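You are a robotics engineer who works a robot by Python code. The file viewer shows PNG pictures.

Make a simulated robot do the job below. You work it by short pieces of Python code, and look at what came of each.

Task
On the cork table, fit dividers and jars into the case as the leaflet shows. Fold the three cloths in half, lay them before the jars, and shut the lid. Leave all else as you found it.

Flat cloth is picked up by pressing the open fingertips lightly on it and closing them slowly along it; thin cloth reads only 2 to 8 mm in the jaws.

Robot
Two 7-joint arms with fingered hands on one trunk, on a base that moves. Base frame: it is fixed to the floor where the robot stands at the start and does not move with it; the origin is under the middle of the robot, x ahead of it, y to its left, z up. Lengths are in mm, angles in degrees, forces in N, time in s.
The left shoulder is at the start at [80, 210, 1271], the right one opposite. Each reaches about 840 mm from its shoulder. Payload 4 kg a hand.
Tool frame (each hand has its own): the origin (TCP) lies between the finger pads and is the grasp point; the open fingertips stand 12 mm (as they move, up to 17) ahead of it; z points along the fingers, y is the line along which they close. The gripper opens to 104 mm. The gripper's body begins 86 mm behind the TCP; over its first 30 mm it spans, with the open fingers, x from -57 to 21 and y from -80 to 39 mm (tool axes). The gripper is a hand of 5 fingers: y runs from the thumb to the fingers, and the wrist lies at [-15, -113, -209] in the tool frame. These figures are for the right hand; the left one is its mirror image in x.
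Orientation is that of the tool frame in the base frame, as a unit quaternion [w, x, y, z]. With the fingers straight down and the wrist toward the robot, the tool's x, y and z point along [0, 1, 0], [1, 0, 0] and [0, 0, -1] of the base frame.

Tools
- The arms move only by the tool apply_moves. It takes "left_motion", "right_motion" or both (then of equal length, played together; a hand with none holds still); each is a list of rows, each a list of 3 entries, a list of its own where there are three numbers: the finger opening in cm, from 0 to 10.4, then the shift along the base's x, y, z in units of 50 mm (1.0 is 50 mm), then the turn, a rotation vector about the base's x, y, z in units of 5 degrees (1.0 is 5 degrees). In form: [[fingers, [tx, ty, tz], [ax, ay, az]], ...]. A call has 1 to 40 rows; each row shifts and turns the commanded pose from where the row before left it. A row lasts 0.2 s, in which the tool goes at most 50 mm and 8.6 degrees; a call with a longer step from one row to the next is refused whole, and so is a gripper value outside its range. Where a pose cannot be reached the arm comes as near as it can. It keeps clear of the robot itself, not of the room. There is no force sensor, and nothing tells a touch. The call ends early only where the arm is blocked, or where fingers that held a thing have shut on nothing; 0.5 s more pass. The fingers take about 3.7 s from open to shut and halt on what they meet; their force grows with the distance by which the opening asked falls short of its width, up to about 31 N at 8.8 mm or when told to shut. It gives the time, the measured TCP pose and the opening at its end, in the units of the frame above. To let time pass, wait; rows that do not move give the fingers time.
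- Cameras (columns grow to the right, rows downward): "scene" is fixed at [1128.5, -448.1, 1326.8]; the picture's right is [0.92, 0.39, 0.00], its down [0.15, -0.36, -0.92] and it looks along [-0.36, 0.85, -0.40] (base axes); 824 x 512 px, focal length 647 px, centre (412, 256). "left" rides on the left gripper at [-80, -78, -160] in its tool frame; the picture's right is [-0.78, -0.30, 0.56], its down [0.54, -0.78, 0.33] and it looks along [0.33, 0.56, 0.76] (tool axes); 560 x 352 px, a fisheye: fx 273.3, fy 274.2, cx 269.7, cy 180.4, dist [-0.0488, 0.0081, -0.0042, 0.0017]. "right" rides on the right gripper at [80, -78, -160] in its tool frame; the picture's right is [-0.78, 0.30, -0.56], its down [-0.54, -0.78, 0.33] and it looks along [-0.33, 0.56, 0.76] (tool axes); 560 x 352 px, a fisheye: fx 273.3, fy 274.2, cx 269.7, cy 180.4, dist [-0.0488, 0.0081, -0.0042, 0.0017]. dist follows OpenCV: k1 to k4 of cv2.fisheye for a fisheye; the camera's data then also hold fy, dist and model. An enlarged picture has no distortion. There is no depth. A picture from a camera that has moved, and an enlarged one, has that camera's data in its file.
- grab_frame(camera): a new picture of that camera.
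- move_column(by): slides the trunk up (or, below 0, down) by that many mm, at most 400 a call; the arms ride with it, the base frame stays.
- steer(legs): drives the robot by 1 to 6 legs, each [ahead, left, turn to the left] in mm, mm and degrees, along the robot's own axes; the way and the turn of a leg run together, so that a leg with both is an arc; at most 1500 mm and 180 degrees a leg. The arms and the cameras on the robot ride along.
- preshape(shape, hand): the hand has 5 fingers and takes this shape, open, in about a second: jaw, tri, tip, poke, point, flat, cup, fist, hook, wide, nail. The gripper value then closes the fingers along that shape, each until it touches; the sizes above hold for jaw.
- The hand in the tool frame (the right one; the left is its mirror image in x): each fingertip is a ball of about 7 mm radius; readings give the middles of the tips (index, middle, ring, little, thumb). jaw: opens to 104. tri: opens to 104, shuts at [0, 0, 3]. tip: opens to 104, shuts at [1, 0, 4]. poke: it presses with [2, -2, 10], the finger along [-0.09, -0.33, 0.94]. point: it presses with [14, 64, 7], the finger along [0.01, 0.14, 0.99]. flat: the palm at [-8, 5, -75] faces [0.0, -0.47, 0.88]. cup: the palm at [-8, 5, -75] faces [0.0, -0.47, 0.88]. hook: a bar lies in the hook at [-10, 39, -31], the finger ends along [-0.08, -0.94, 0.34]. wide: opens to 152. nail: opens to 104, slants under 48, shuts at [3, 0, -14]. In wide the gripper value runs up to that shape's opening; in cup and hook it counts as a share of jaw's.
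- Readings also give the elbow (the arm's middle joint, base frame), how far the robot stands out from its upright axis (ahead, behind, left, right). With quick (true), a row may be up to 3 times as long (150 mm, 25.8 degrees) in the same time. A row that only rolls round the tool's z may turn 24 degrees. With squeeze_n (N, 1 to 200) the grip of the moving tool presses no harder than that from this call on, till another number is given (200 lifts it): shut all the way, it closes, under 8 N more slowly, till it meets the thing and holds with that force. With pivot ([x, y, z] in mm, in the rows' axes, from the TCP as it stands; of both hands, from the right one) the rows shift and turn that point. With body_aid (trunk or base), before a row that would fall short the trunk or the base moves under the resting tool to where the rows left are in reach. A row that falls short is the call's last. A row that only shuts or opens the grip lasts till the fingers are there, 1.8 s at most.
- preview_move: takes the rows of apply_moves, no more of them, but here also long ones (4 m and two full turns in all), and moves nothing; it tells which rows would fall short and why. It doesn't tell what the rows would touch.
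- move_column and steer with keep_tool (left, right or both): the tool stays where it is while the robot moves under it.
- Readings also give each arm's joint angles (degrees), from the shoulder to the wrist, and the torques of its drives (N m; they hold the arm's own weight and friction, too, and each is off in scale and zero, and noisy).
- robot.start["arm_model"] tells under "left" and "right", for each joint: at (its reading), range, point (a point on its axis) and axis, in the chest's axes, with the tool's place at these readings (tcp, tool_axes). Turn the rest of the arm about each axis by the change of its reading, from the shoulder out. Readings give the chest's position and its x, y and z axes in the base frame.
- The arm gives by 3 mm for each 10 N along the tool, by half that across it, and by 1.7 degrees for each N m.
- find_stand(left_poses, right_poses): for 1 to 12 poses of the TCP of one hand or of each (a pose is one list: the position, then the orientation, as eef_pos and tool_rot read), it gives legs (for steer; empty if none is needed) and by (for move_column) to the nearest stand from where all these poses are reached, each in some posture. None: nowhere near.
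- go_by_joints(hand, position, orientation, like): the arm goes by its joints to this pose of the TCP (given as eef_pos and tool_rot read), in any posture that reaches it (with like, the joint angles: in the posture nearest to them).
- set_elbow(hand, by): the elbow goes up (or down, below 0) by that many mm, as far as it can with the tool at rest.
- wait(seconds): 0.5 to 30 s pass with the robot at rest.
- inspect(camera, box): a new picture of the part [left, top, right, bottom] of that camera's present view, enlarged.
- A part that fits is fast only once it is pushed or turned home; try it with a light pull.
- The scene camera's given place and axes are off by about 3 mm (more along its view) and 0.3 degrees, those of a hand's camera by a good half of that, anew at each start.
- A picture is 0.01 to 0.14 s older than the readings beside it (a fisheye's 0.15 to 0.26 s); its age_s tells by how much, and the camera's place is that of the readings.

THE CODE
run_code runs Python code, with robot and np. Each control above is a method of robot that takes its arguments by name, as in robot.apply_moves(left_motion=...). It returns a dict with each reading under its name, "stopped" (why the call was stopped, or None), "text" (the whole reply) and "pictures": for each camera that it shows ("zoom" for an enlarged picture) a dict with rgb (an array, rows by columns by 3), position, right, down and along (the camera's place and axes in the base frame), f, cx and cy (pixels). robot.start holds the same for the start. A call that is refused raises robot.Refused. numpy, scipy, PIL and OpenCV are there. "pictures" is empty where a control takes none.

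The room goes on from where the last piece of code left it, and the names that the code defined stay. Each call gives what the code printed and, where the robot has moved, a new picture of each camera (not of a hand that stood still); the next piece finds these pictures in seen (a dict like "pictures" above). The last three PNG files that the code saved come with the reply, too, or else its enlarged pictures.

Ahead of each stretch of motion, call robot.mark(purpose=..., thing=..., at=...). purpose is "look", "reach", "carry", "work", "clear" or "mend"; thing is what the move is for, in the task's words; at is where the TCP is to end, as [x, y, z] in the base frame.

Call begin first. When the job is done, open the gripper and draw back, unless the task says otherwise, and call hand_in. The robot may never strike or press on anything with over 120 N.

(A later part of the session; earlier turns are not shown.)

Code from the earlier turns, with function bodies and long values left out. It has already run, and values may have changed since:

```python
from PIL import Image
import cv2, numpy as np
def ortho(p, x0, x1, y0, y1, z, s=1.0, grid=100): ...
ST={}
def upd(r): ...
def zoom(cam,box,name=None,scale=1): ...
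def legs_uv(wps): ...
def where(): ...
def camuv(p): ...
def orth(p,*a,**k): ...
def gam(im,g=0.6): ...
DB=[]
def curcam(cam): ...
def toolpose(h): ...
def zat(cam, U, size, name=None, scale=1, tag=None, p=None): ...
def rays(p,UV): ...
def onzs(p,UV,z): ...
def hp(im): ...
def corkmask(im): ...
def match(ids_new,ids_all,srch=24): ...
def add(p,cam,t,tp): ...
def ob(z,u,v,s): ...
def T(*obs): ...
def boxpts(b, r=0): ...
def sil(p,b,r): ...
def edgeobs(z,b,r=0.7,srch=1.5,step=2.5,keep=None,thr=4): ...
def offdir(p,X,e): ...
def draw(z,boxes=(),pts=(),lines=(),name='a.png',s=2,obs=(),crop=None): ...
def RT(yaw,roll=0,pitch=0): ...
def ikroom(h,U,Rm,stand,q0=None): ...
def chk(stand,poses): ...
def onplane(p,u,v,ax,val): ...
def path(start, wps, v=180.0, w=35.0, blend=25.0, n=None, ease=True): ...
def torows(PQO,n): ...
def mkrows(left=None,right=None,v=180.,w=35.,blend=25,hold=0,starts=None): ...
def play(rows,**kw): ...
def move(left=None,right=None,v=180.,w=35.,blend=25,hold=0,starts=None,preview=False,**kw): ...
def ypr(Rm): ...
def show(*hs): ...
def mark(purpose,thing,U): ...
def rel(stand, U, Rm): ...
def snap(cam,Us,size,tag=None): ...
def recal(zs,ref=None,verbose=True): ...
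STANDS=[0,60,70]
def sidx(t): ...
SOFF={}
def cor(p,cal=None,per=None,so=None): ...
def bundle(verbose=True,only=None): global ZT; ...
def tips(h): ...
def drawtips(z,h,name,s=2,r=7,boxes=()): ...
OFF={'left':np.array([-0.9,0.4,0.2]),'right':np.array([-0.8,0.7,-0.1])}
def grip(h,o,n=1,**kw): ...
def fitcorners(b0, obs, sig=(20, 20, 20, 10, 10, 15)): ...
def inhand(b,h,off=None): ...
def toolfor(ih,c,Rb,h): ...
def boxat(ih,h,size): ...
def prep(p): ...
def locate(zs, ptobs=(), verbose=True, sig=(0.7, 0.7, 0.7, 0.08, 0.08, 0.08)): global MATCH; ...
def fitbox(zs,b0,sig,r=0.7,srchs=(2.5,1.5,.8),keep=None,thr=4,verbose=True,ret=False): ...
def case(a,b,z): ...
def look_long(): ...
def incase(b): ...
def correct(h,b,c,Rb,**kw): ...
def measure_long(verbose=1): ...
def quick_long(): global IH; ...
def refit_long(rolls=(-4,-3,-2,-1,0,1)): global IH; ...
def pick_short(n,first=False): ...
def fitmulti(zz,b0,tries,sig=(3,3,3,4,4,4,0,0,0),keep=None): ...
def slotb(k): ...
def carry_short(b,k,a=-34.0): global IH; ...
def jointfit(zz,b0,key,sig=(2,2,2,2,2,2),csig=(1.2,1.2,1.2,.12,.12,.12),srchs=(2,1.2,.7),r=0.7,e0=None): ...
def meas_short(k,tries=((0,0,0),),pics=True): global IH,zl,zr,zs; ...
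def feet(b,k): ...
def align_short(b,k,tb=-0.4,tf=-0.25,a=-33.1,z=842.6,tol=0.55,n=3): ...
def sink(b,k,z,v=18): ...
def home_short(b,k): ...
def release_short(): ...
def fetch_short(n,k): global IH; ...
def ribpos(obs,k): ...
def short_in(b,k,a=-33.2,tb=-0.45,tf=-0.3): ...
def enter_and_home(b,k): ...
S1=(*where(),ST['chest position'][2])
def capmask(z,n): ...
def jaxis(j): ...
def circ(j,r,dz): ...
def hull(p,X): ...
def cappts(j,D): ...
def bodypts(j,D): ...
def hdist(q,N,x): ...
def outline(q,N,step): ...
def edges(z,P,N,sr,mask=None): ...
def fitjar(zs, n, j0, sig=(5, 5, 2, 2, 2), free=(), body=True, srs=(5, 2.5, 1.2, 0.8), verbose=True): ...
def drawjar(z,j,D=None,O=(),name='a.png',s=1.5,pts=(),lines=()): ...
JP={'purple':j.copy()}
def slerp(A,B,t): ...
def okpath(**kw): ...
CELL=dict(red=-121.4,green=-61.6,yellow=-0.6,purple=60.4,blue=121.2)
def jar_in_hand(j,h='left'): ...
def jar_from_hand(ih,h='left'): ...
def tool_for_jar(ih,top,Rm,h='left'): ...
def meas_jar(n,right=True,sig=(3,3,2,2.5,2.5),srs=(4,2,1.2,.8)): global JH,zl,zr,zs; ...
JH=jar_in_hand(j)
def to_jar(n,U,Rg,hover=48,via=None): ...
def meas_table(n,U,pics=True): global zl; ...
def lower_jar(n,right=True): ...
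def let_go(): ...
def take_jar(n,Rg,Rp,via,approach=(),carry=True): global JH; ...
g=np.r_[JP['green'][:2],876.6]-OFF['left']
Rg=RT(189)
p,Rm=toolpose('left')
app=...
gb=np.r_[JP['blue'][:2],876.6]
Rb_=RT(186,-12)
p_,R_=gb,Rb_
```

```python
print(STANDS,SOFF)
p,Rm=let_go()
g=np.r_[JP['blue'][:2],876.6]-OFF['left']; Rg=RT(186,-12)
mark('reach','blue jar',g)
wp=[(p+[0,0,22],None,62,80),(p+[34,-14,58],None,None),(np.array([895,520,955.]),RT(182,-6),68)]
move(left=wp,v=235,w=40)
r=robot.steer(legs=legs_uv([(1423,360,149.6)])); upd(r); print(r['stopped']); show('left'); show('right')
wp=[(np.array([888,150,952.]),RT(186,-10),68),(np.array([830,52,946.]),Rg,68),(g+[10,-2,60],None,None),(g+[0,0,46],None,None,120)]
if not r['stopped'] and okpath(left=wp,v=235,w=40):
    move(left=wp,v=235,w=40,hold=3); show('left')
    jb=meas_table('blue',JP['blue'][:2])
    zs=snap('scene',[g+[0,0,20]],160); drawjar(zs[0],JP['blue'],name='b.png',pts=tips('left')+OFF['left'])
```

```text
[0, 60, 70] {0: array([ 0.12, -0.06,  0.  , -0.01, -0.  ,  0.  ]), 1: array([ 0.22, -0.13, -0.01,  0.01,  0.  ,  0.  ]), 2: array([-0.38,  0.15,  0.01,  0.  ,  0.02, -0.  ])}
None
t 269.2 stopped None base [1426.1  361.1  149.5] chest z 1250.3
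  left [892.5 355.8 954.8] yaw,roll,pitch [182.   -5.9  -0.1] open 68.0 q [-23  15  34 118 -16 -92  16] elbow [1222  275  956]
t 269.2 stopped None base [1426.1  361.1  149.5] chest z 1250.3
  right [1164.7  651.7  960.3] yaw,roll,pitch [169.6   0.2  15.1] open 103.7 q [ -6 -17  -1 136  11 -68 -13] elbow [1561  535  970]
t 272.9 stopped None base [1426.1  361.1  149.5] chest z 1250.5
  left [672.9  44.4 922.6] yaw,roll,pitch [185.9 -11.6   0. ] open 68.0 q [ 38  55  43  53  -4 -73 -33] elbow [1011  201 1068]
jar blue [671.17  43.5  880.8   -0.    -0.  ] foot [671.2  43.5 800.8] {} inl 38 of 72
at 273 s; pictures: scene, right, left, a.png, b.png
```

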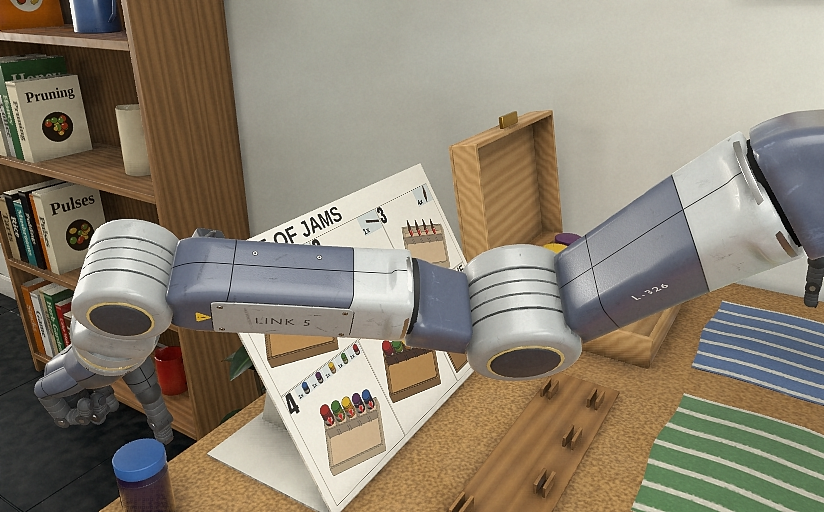

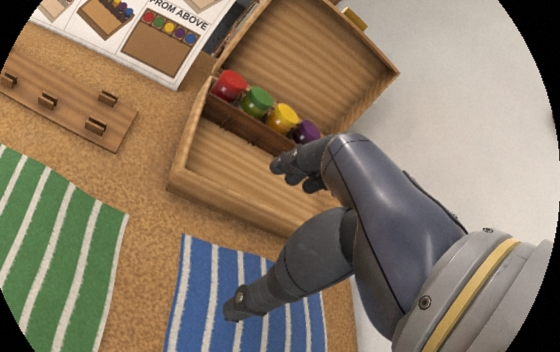

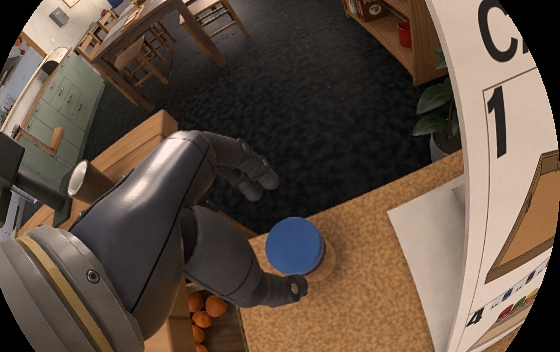

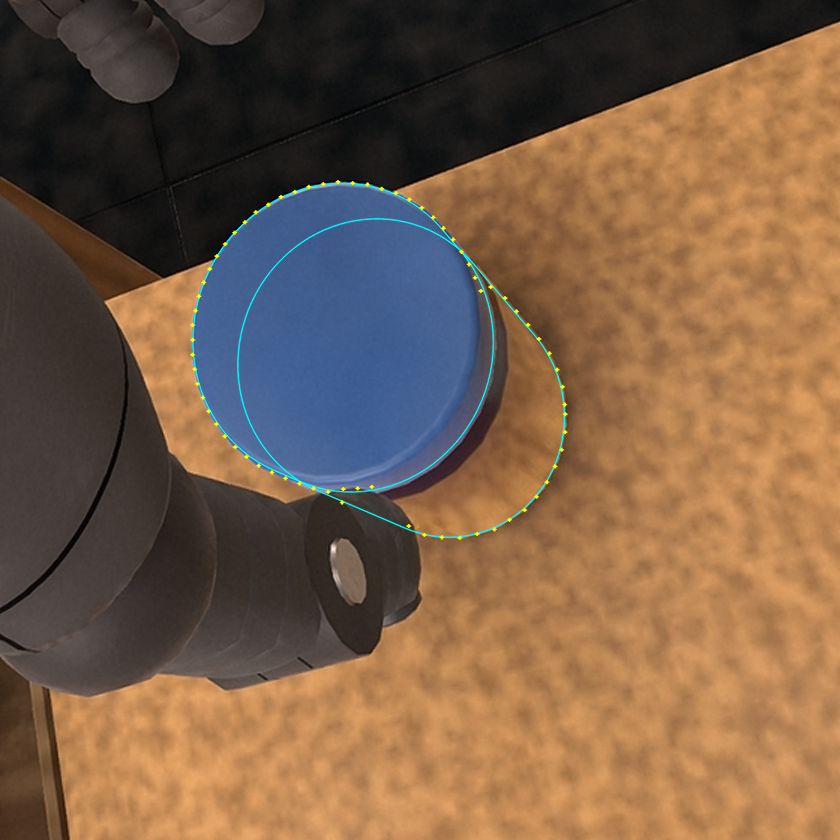

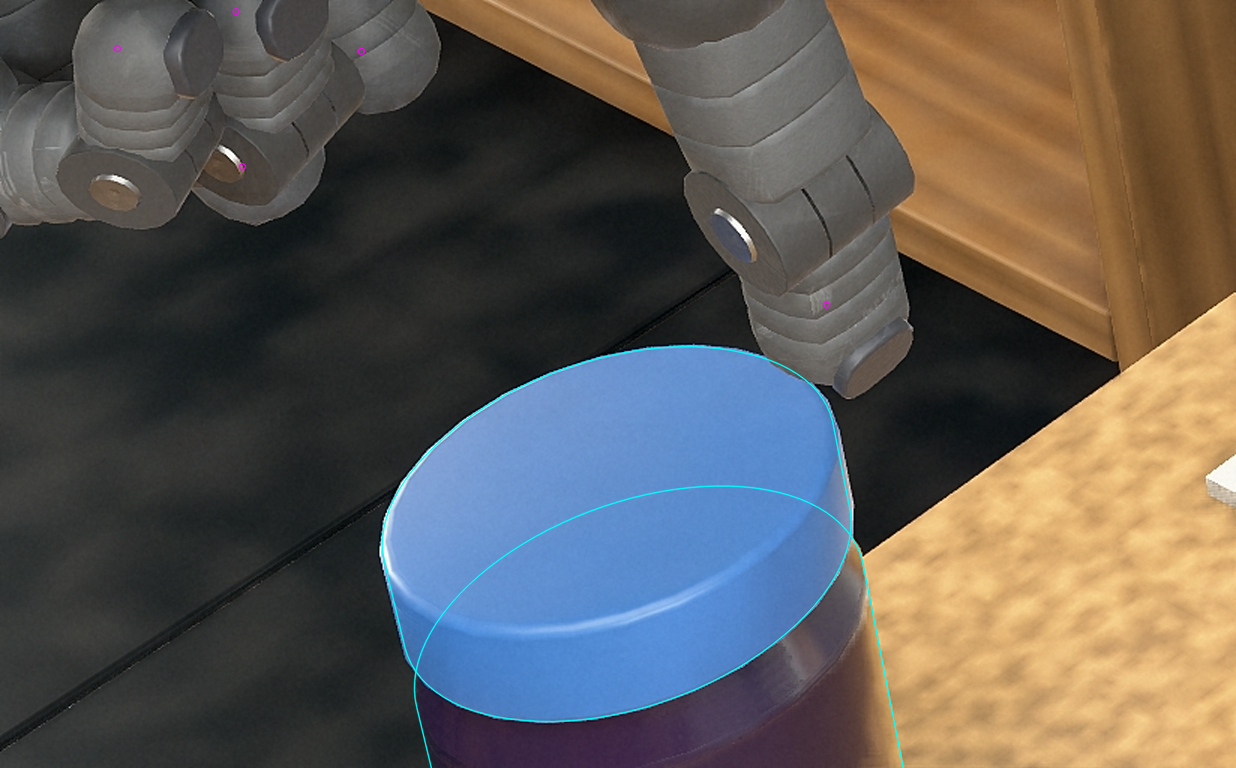

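```python
CR1=camuv(curcam('right')); CR1['cam']='right'; CR1['t']=ST['clock']; CR1['tp']=toolpose('right')
g=np.r_[jb[0],jb[1]-0.7,877.2]-OFF['left']
mark('reach','blue jar',g)
move(left=[(g+[0,0,22],Rg,68,90),(g,None,None,60)],hold=1); err=toolpose('left')[0]-g; print('grasp err',err.round(1))
assert np.abs(err).max()<2.5 and not ST['stopped']
grip('left',28,1); print(ST['left_opening'],ST['left_fingertips'])
assert 31<ST['left_opening']<42
p,Rm=toolpose('left'); JH=jar_in_hand(jb); print(JH)
mark('carry','blue jar',case(-33.3,CELL['blue'],885))
wp=[(p+[0,0,15],None,None,55),(p+[4,0,65],None,None,150),(np.array([840,58,972.]),None,None),(np.array([895,190,988.]),RT(184,-12),None)]
assert okpath(left=wp,v=220,w=38)
move(left=wp,v=220,w=38)
r=robot.steer(legs=legs_uv([(1426,545,149.6)])); upd(r); print(r['stopped']); show('left'); show('right')
j0=jar_from_hand(JH); zs=snap('scene',[j0[:3]-[0,0,42]],220); zl=snap('left',[j0[:3]-[0,0,30]],115)
j,D,O=fitjar(zs+zl,'blue',j0,sig=(3,3,2,2.5,2.5),srs=(4,2,1.2,.8)); print(j0.round(1))
for z,nm in zip(zs+zl,'abc'): drawjar(z,j,D,O,name=nm+'.png')
```

```text
grasp err [ 0.   0.9 -0.2]
35.7 [[-8.7, 25.7, 4.1], [8.7, 26.7, 3.6], [25.2, -7.2, -60.5], [36.0, -8.5, -66.5], [0.3, -28.6, 2.4]]
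(array([-0.7 ,  0.06, -3.53]), array([-0.21,  0.  , -0.98]))
None
t 281.1 stopped None base [1426.8  540.8  149.8] chest z 1250.6
  left [896.8 374.  988.3] yaw,roll,pitch [184.3 -12.2  -0. ] open 35.1 q [   5   22   51  122    6 -105  -16] elbow [1164  462  969]
t 281.1 stopped None base [1426.8  540.8  149.8] chest z 1250.6
  right [1164.8  837.4  960. ] yaw,roll,pitch [169.8   0.2  15. ] open 103.7 q [ -6 -17  -1 136  11 -68 -13] elbow [1562  721  970]
jar blue [896.32 374.96 991.61   0.18  -0.51] foot [896.1 375.7 911.6] {} inl 105 of 147
[895.8 374.3 992.1  -0.1  -0.1]
at 281 s; pictures: scene, right, left, a.png, b.png
```

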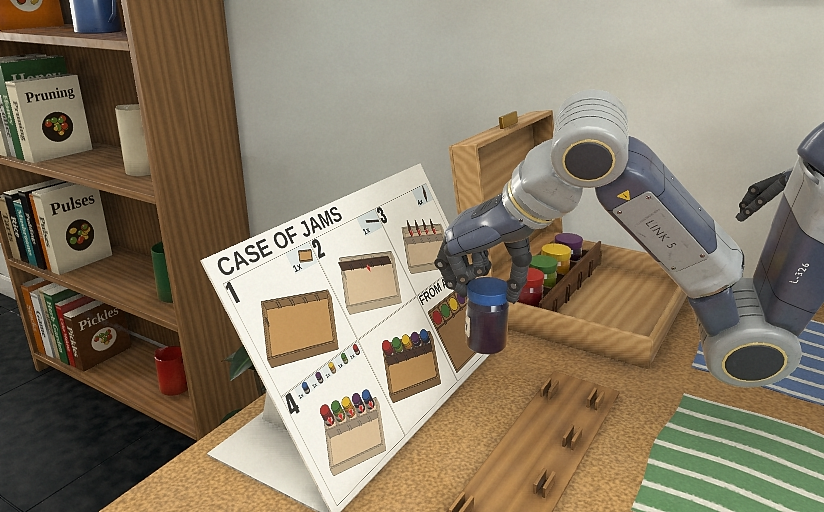

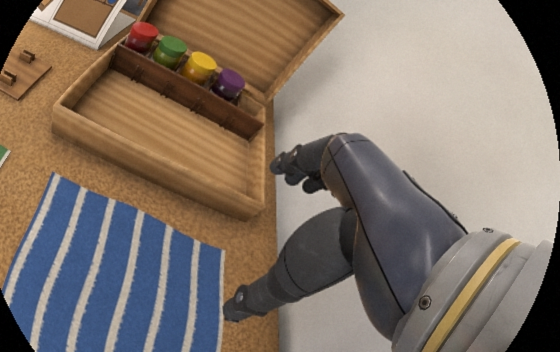

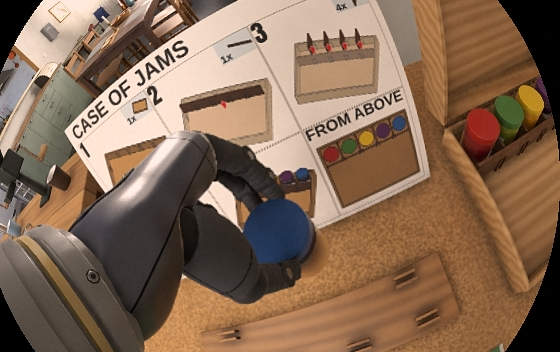

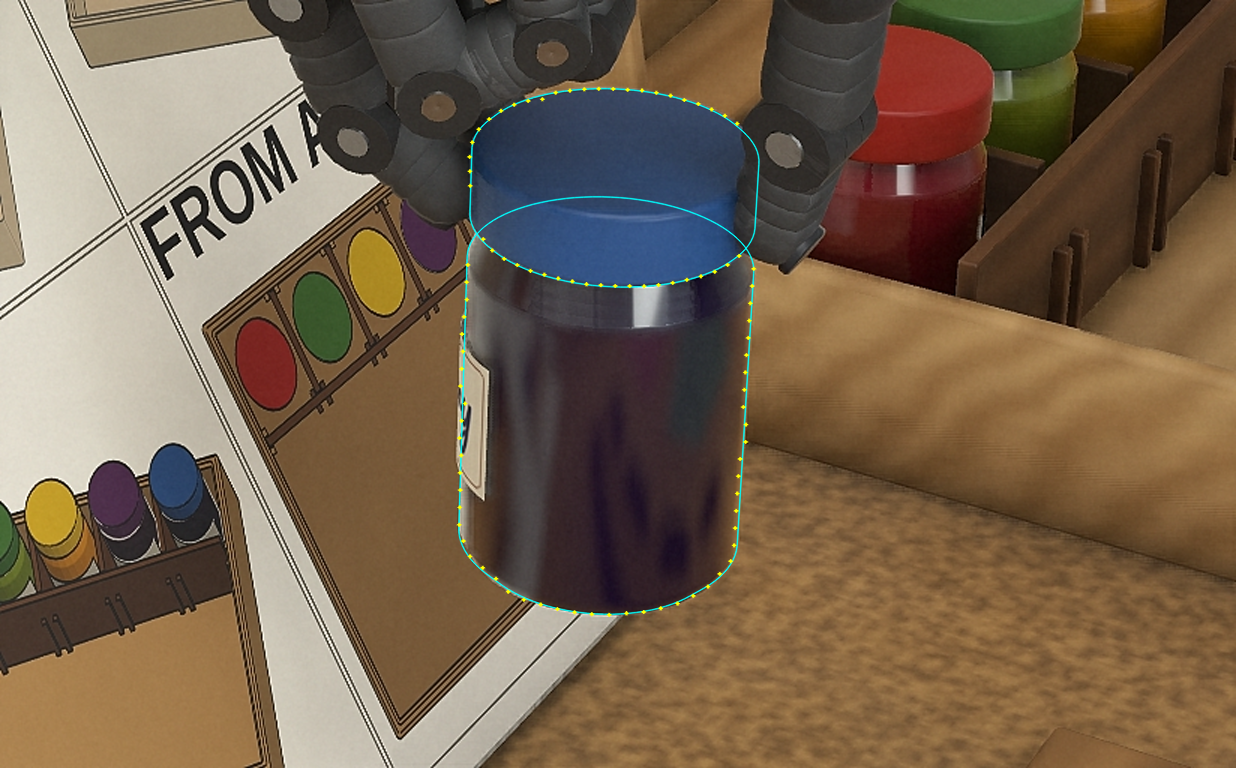

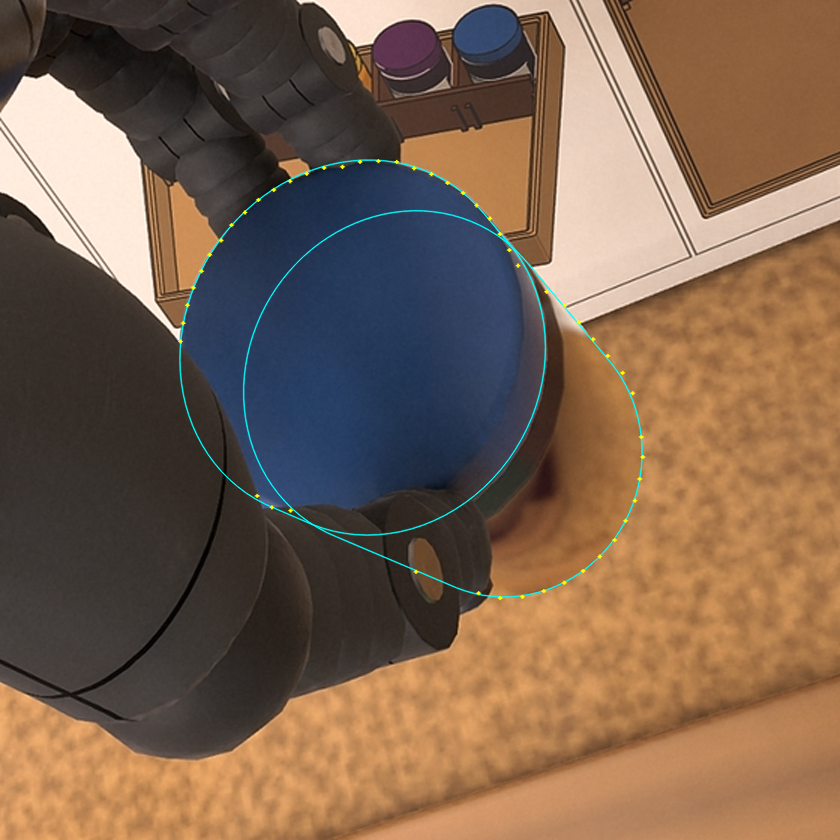

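```python
JH=jar_in_hand(j); n='blue'
tp,tR=tool_for_jar(JH,case(-33.3,CELL[n],858.2+8+80),RT(178.5,-12))
print('camera corner',(tp+tR@[-105,-70,-145]).round(),(tp+tR@[-100,-100,-160]).round())
wp=[(np.array([885,640,996.]),RT(180,-12),None),(tp+[16,-30,50],tR,None),(tp+[0,-1,31],None,None,90),(tp,None,None,55)]
mark('carry','blue jar',tp)
assert okpath(left=wp,v=220,w=38)
move(left=wp,v=220,w=38,hold=3); show('left'); j=meas_jar(n)
z2=snap('right',[case(-33.3,CELL['purple'],875)],90); jp=fitjar(z2,'purple',[*case(-33.3,CELL['purple'],888.6),0,0],sig=(3,3,.01,.01,.01),srs=(3,1.5,.8))[0]
```

```text
camera corner [ 910.  953. 1106.] [ 940.  944. 1120.]
t 286.1 stopped None base [1426.7  540.8  149.8] chest z 1250.8
  left [838.1 881.2 943.1] yaw,roll,pitch [178.7 -11.9  -0.1] open 34.9 q [-32  54  19  52 -35 -70  51] elbow [1150  611 1058]
jar blue [838.41 882.28 945.43  -0.13  -0.9 ] foot [838.6 883.5 865.4] {} inl 87 of 151
vs cell: top [  0.1   0.3 945.4] foot [  0.3   1.5 865.4]  expected [837.7 882.1 946.4   0.1  -0.2]
jar purple [840.46 819.43 888.6   -0.     0.  ] foot [840.5 819.4 808.6] {} inl 46 of 64
at 286 s; pictures: scene, left, a.png, b.png, c.png
```

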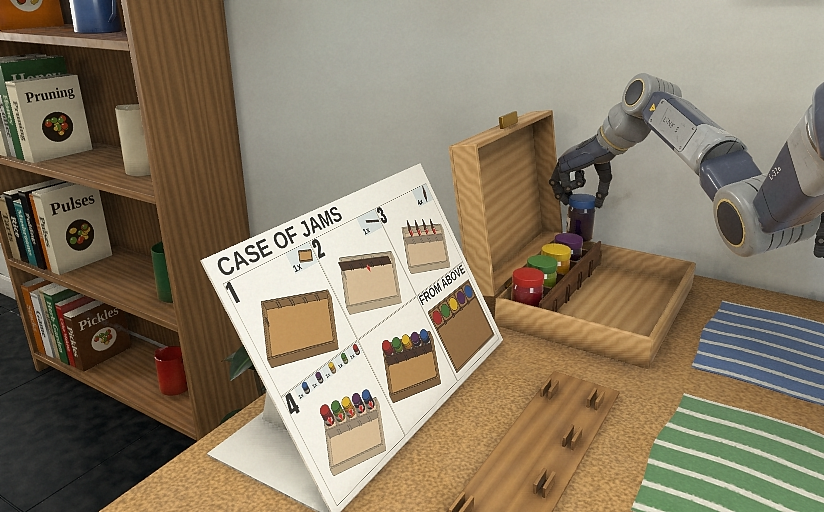

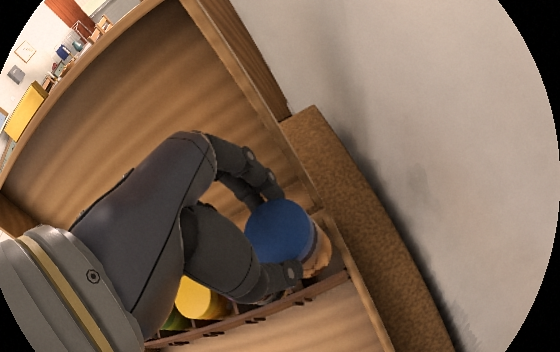

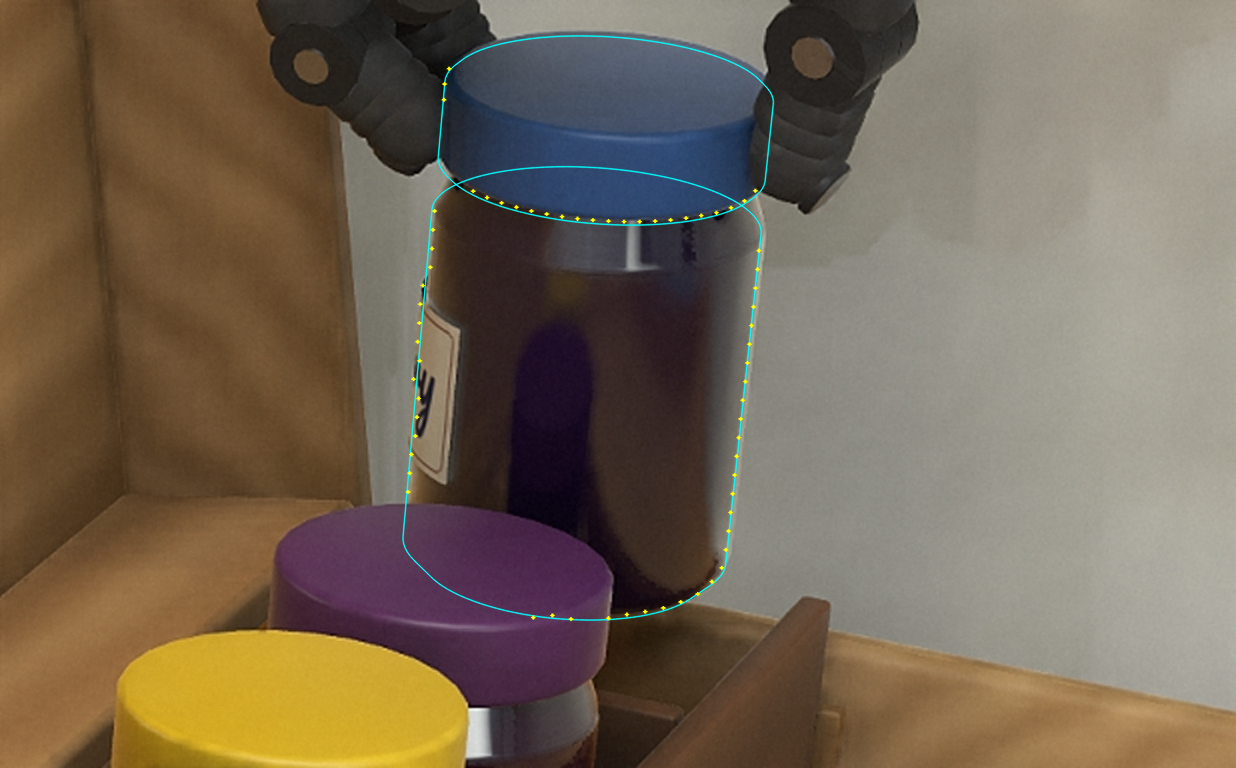

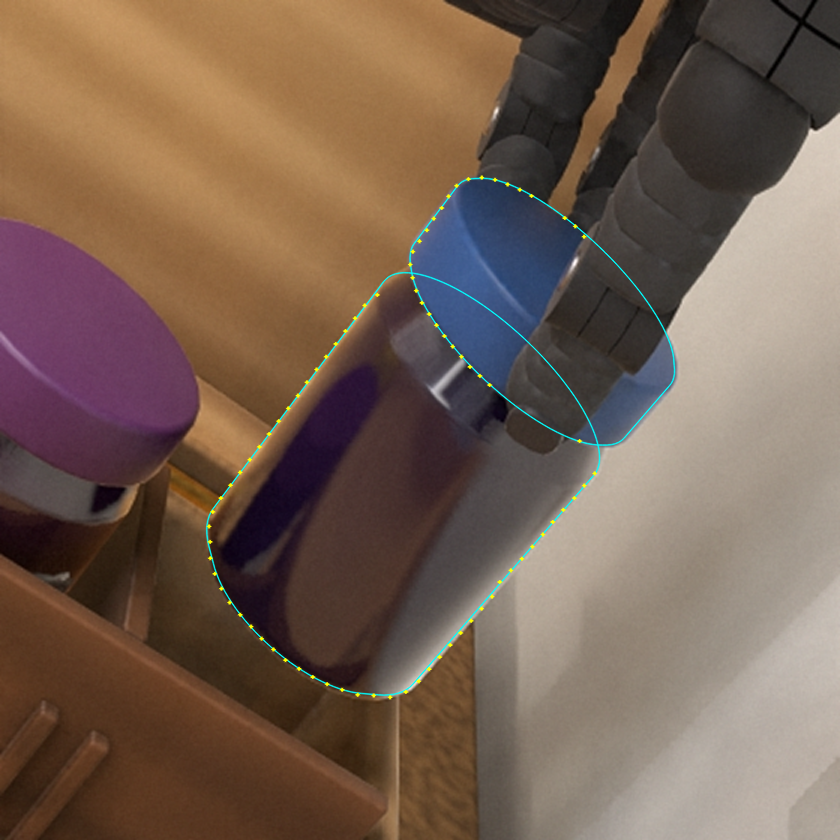

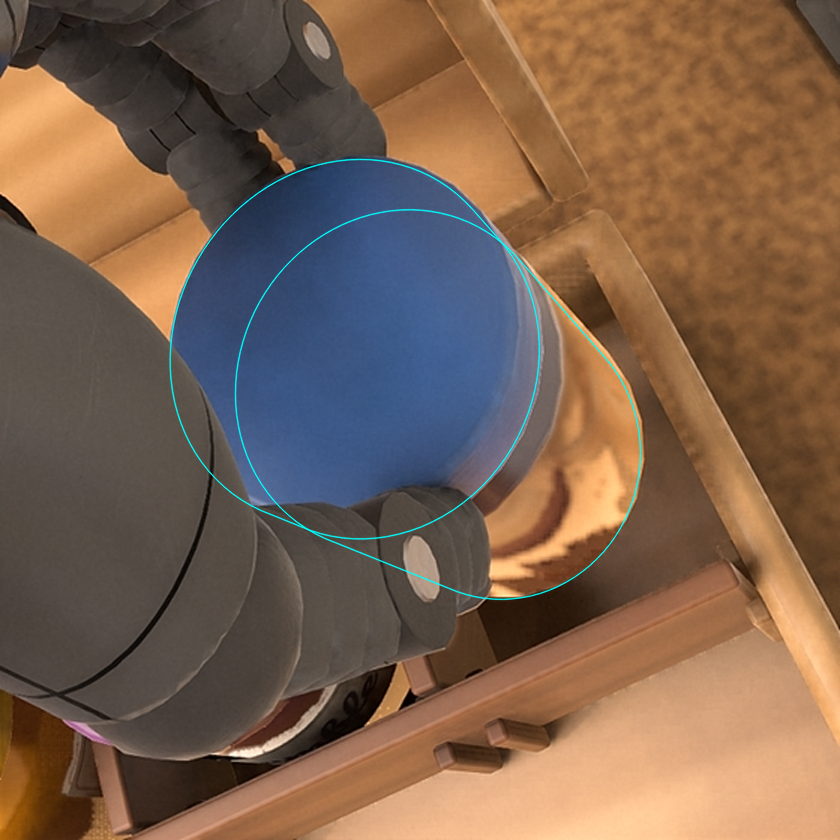

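```python
j[2]+=0.6; j[4]=-0.6; JH=jar_in_hand(j)
j=lower_jar('blue'); show('left')
```

```text
tool short by [ 0.8 -0.2  0.7] None
jar blue [839.07 882.07 888.51   0.21   0.29] foot [838.8 881.7 808.5] {} inl 56 of 72
vs cell: top [  0.8   0.1 888.5] foot [  0.5  -0.3 808.5]  expected [839.1 881.8 888.2  -0.    0.1]
t 288.2 stopped None base [1426.7  540.8  149.8] chest z 1250.8
  left [838.8 880.7 885.3] yaw,roll,pitch [178.7 -11.3  -0. ] open 34.9 q [-31  51  18  46 -36 -63  56] elbow [1152  600 1046]
at 288 s; pictures: scene, left, a.png, b.png, c.png
```

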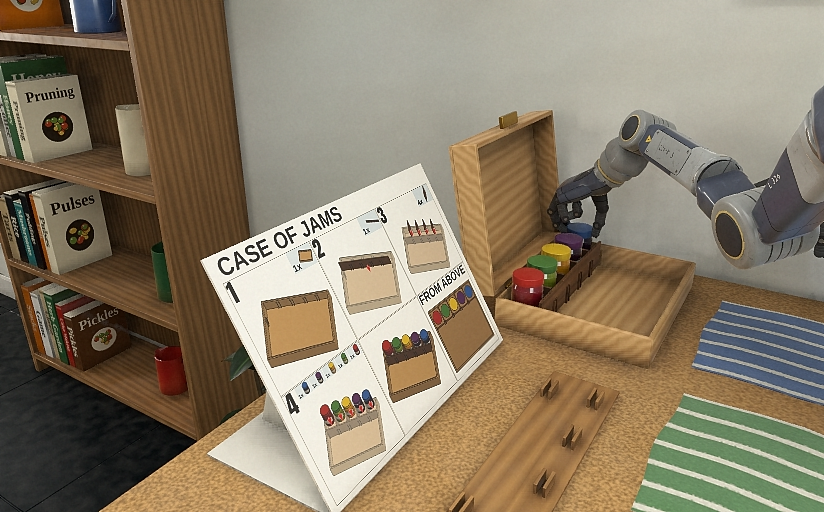

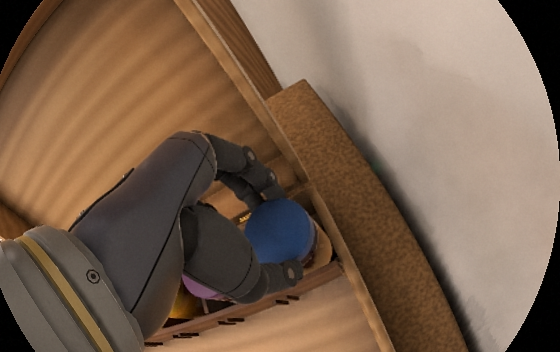

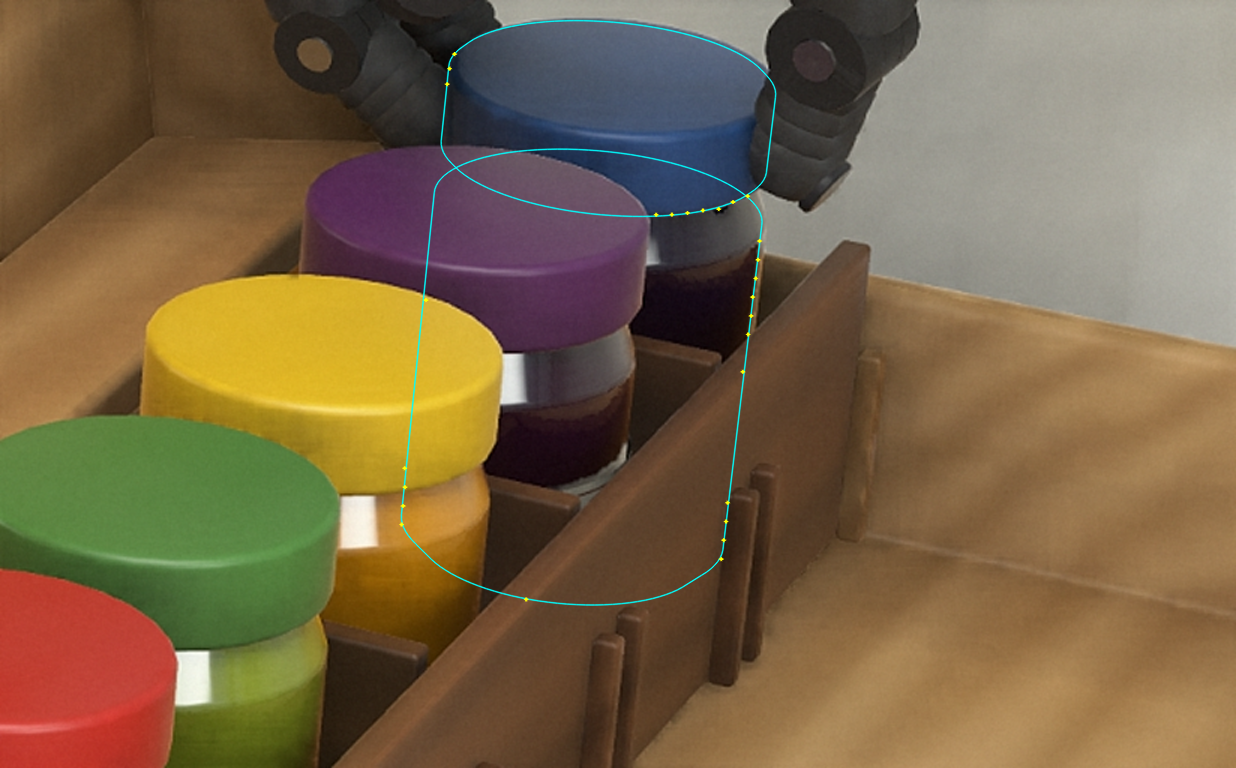

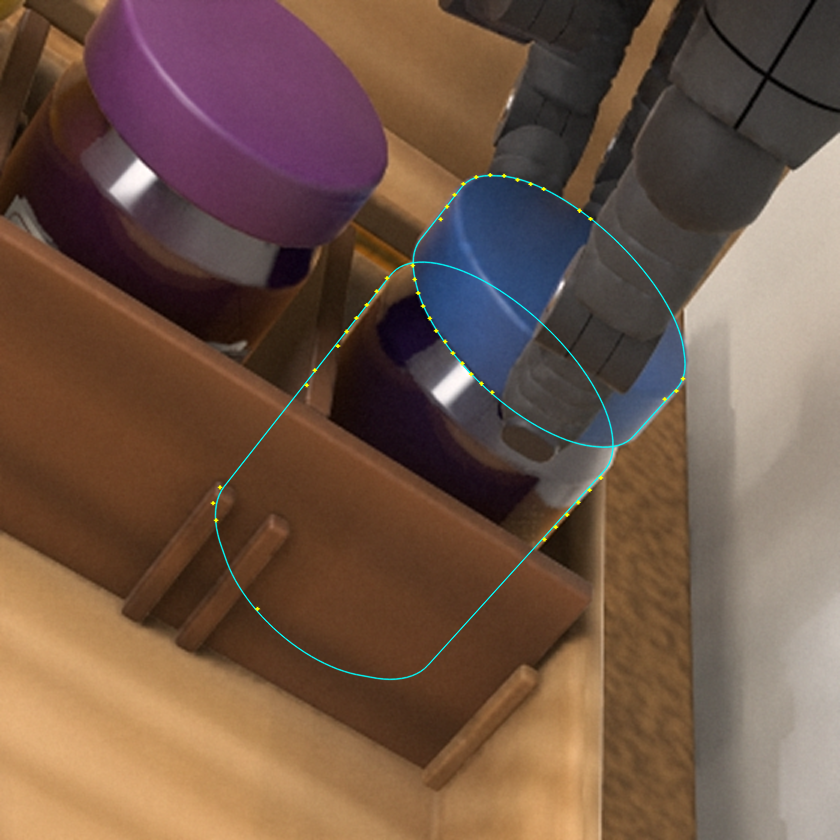

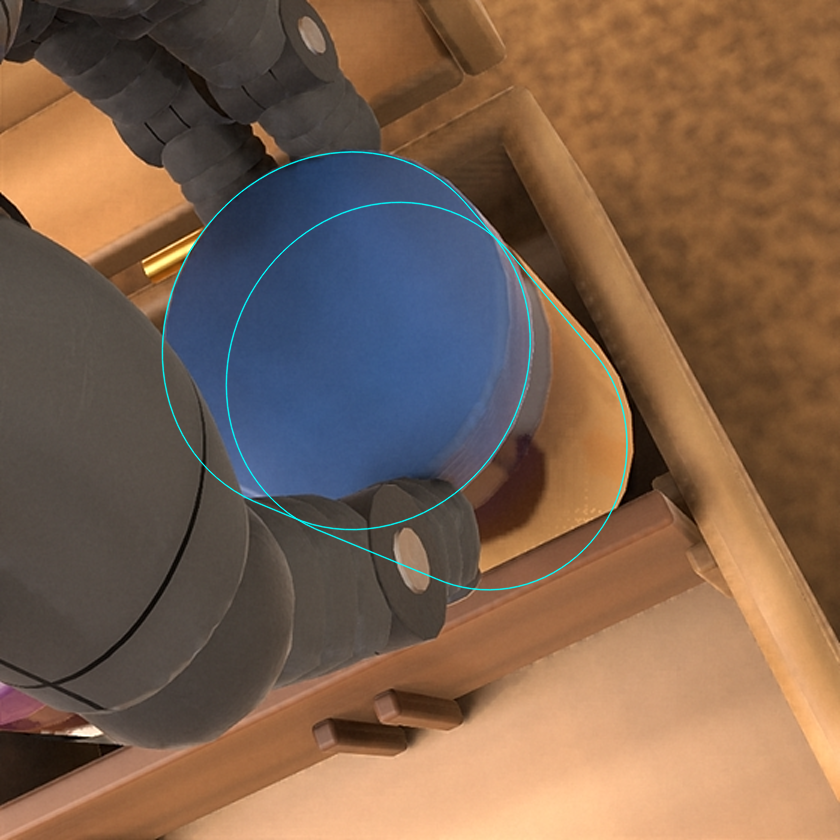

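```python
z1=zoom('scene',[620,280,824,512],'a.png',1.5)
z2=zoom('right',[0,130,280,352],'b.png',2)
```

```text
at 288 s; pictures: a.png, b.png
```

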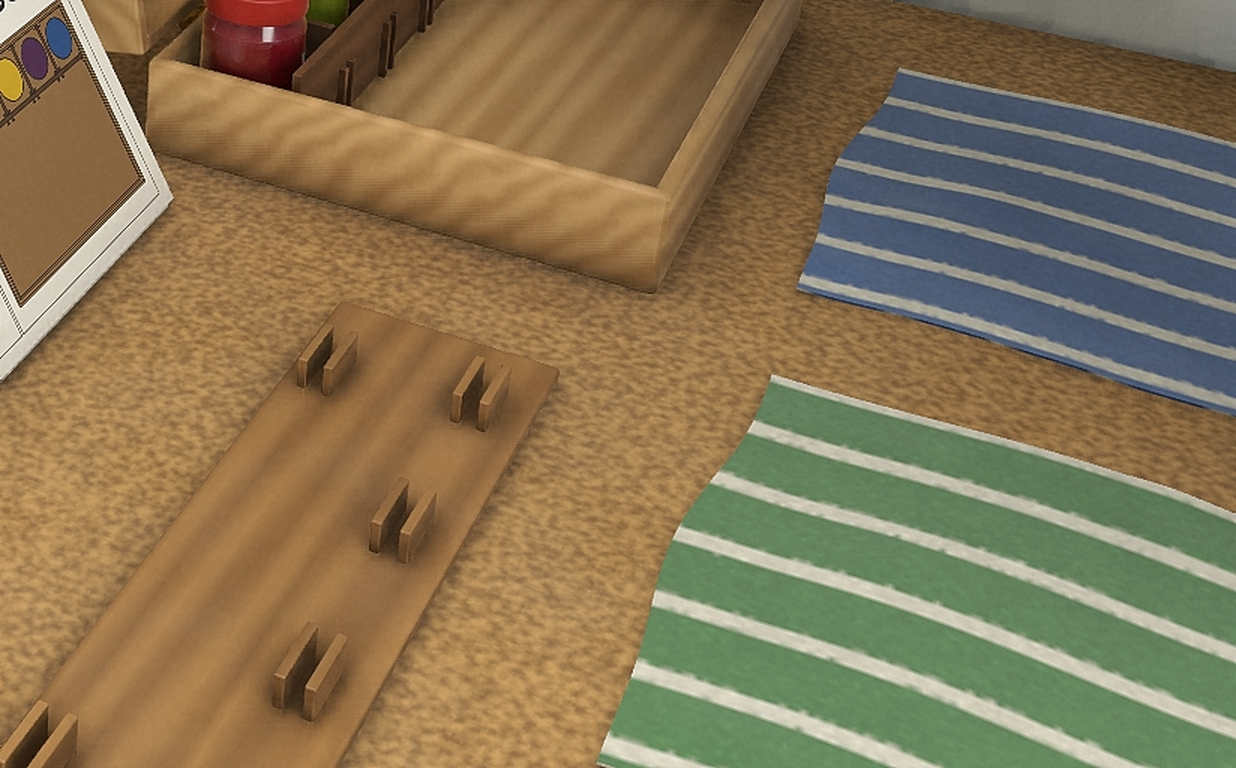

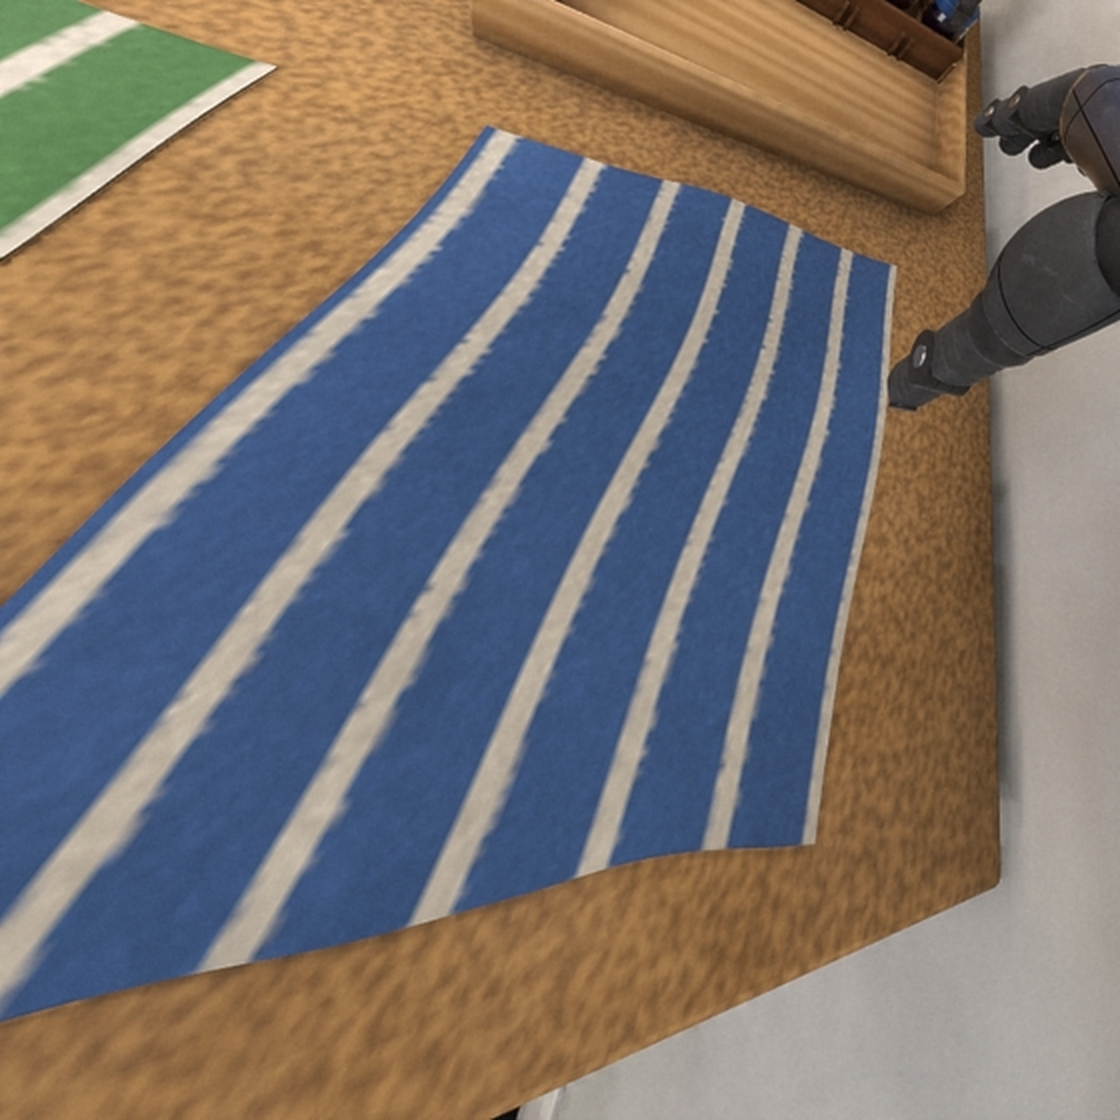

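```python
def zbox(cam,box):
    z=camuv(zoom(cam,box)); z['cam']=cam; z['t']=ST['clock']
    if cam!='scene': z['tp']=toolpose(cam)
    z['id']=len(DB); DB.append(z); return z
za=zbox('right',[0,100,300,352]); zb=zbox('scene',[620,280,824,512])
Image.fromarray(ortho(cor(za),1000,1400,520,990,802,0.45,50)).save('a.png')
Image.fromarray(ortho(cor(zb),1000,1400,250,990,802,0.7,50)).save('b.png')
Image.fromarray(ortho(cor(CR1),900,1400,200,990,802,0.7,50)).save('c.png')
```

```text
at 288 s; pictures: a.png, b.png, c.png
```

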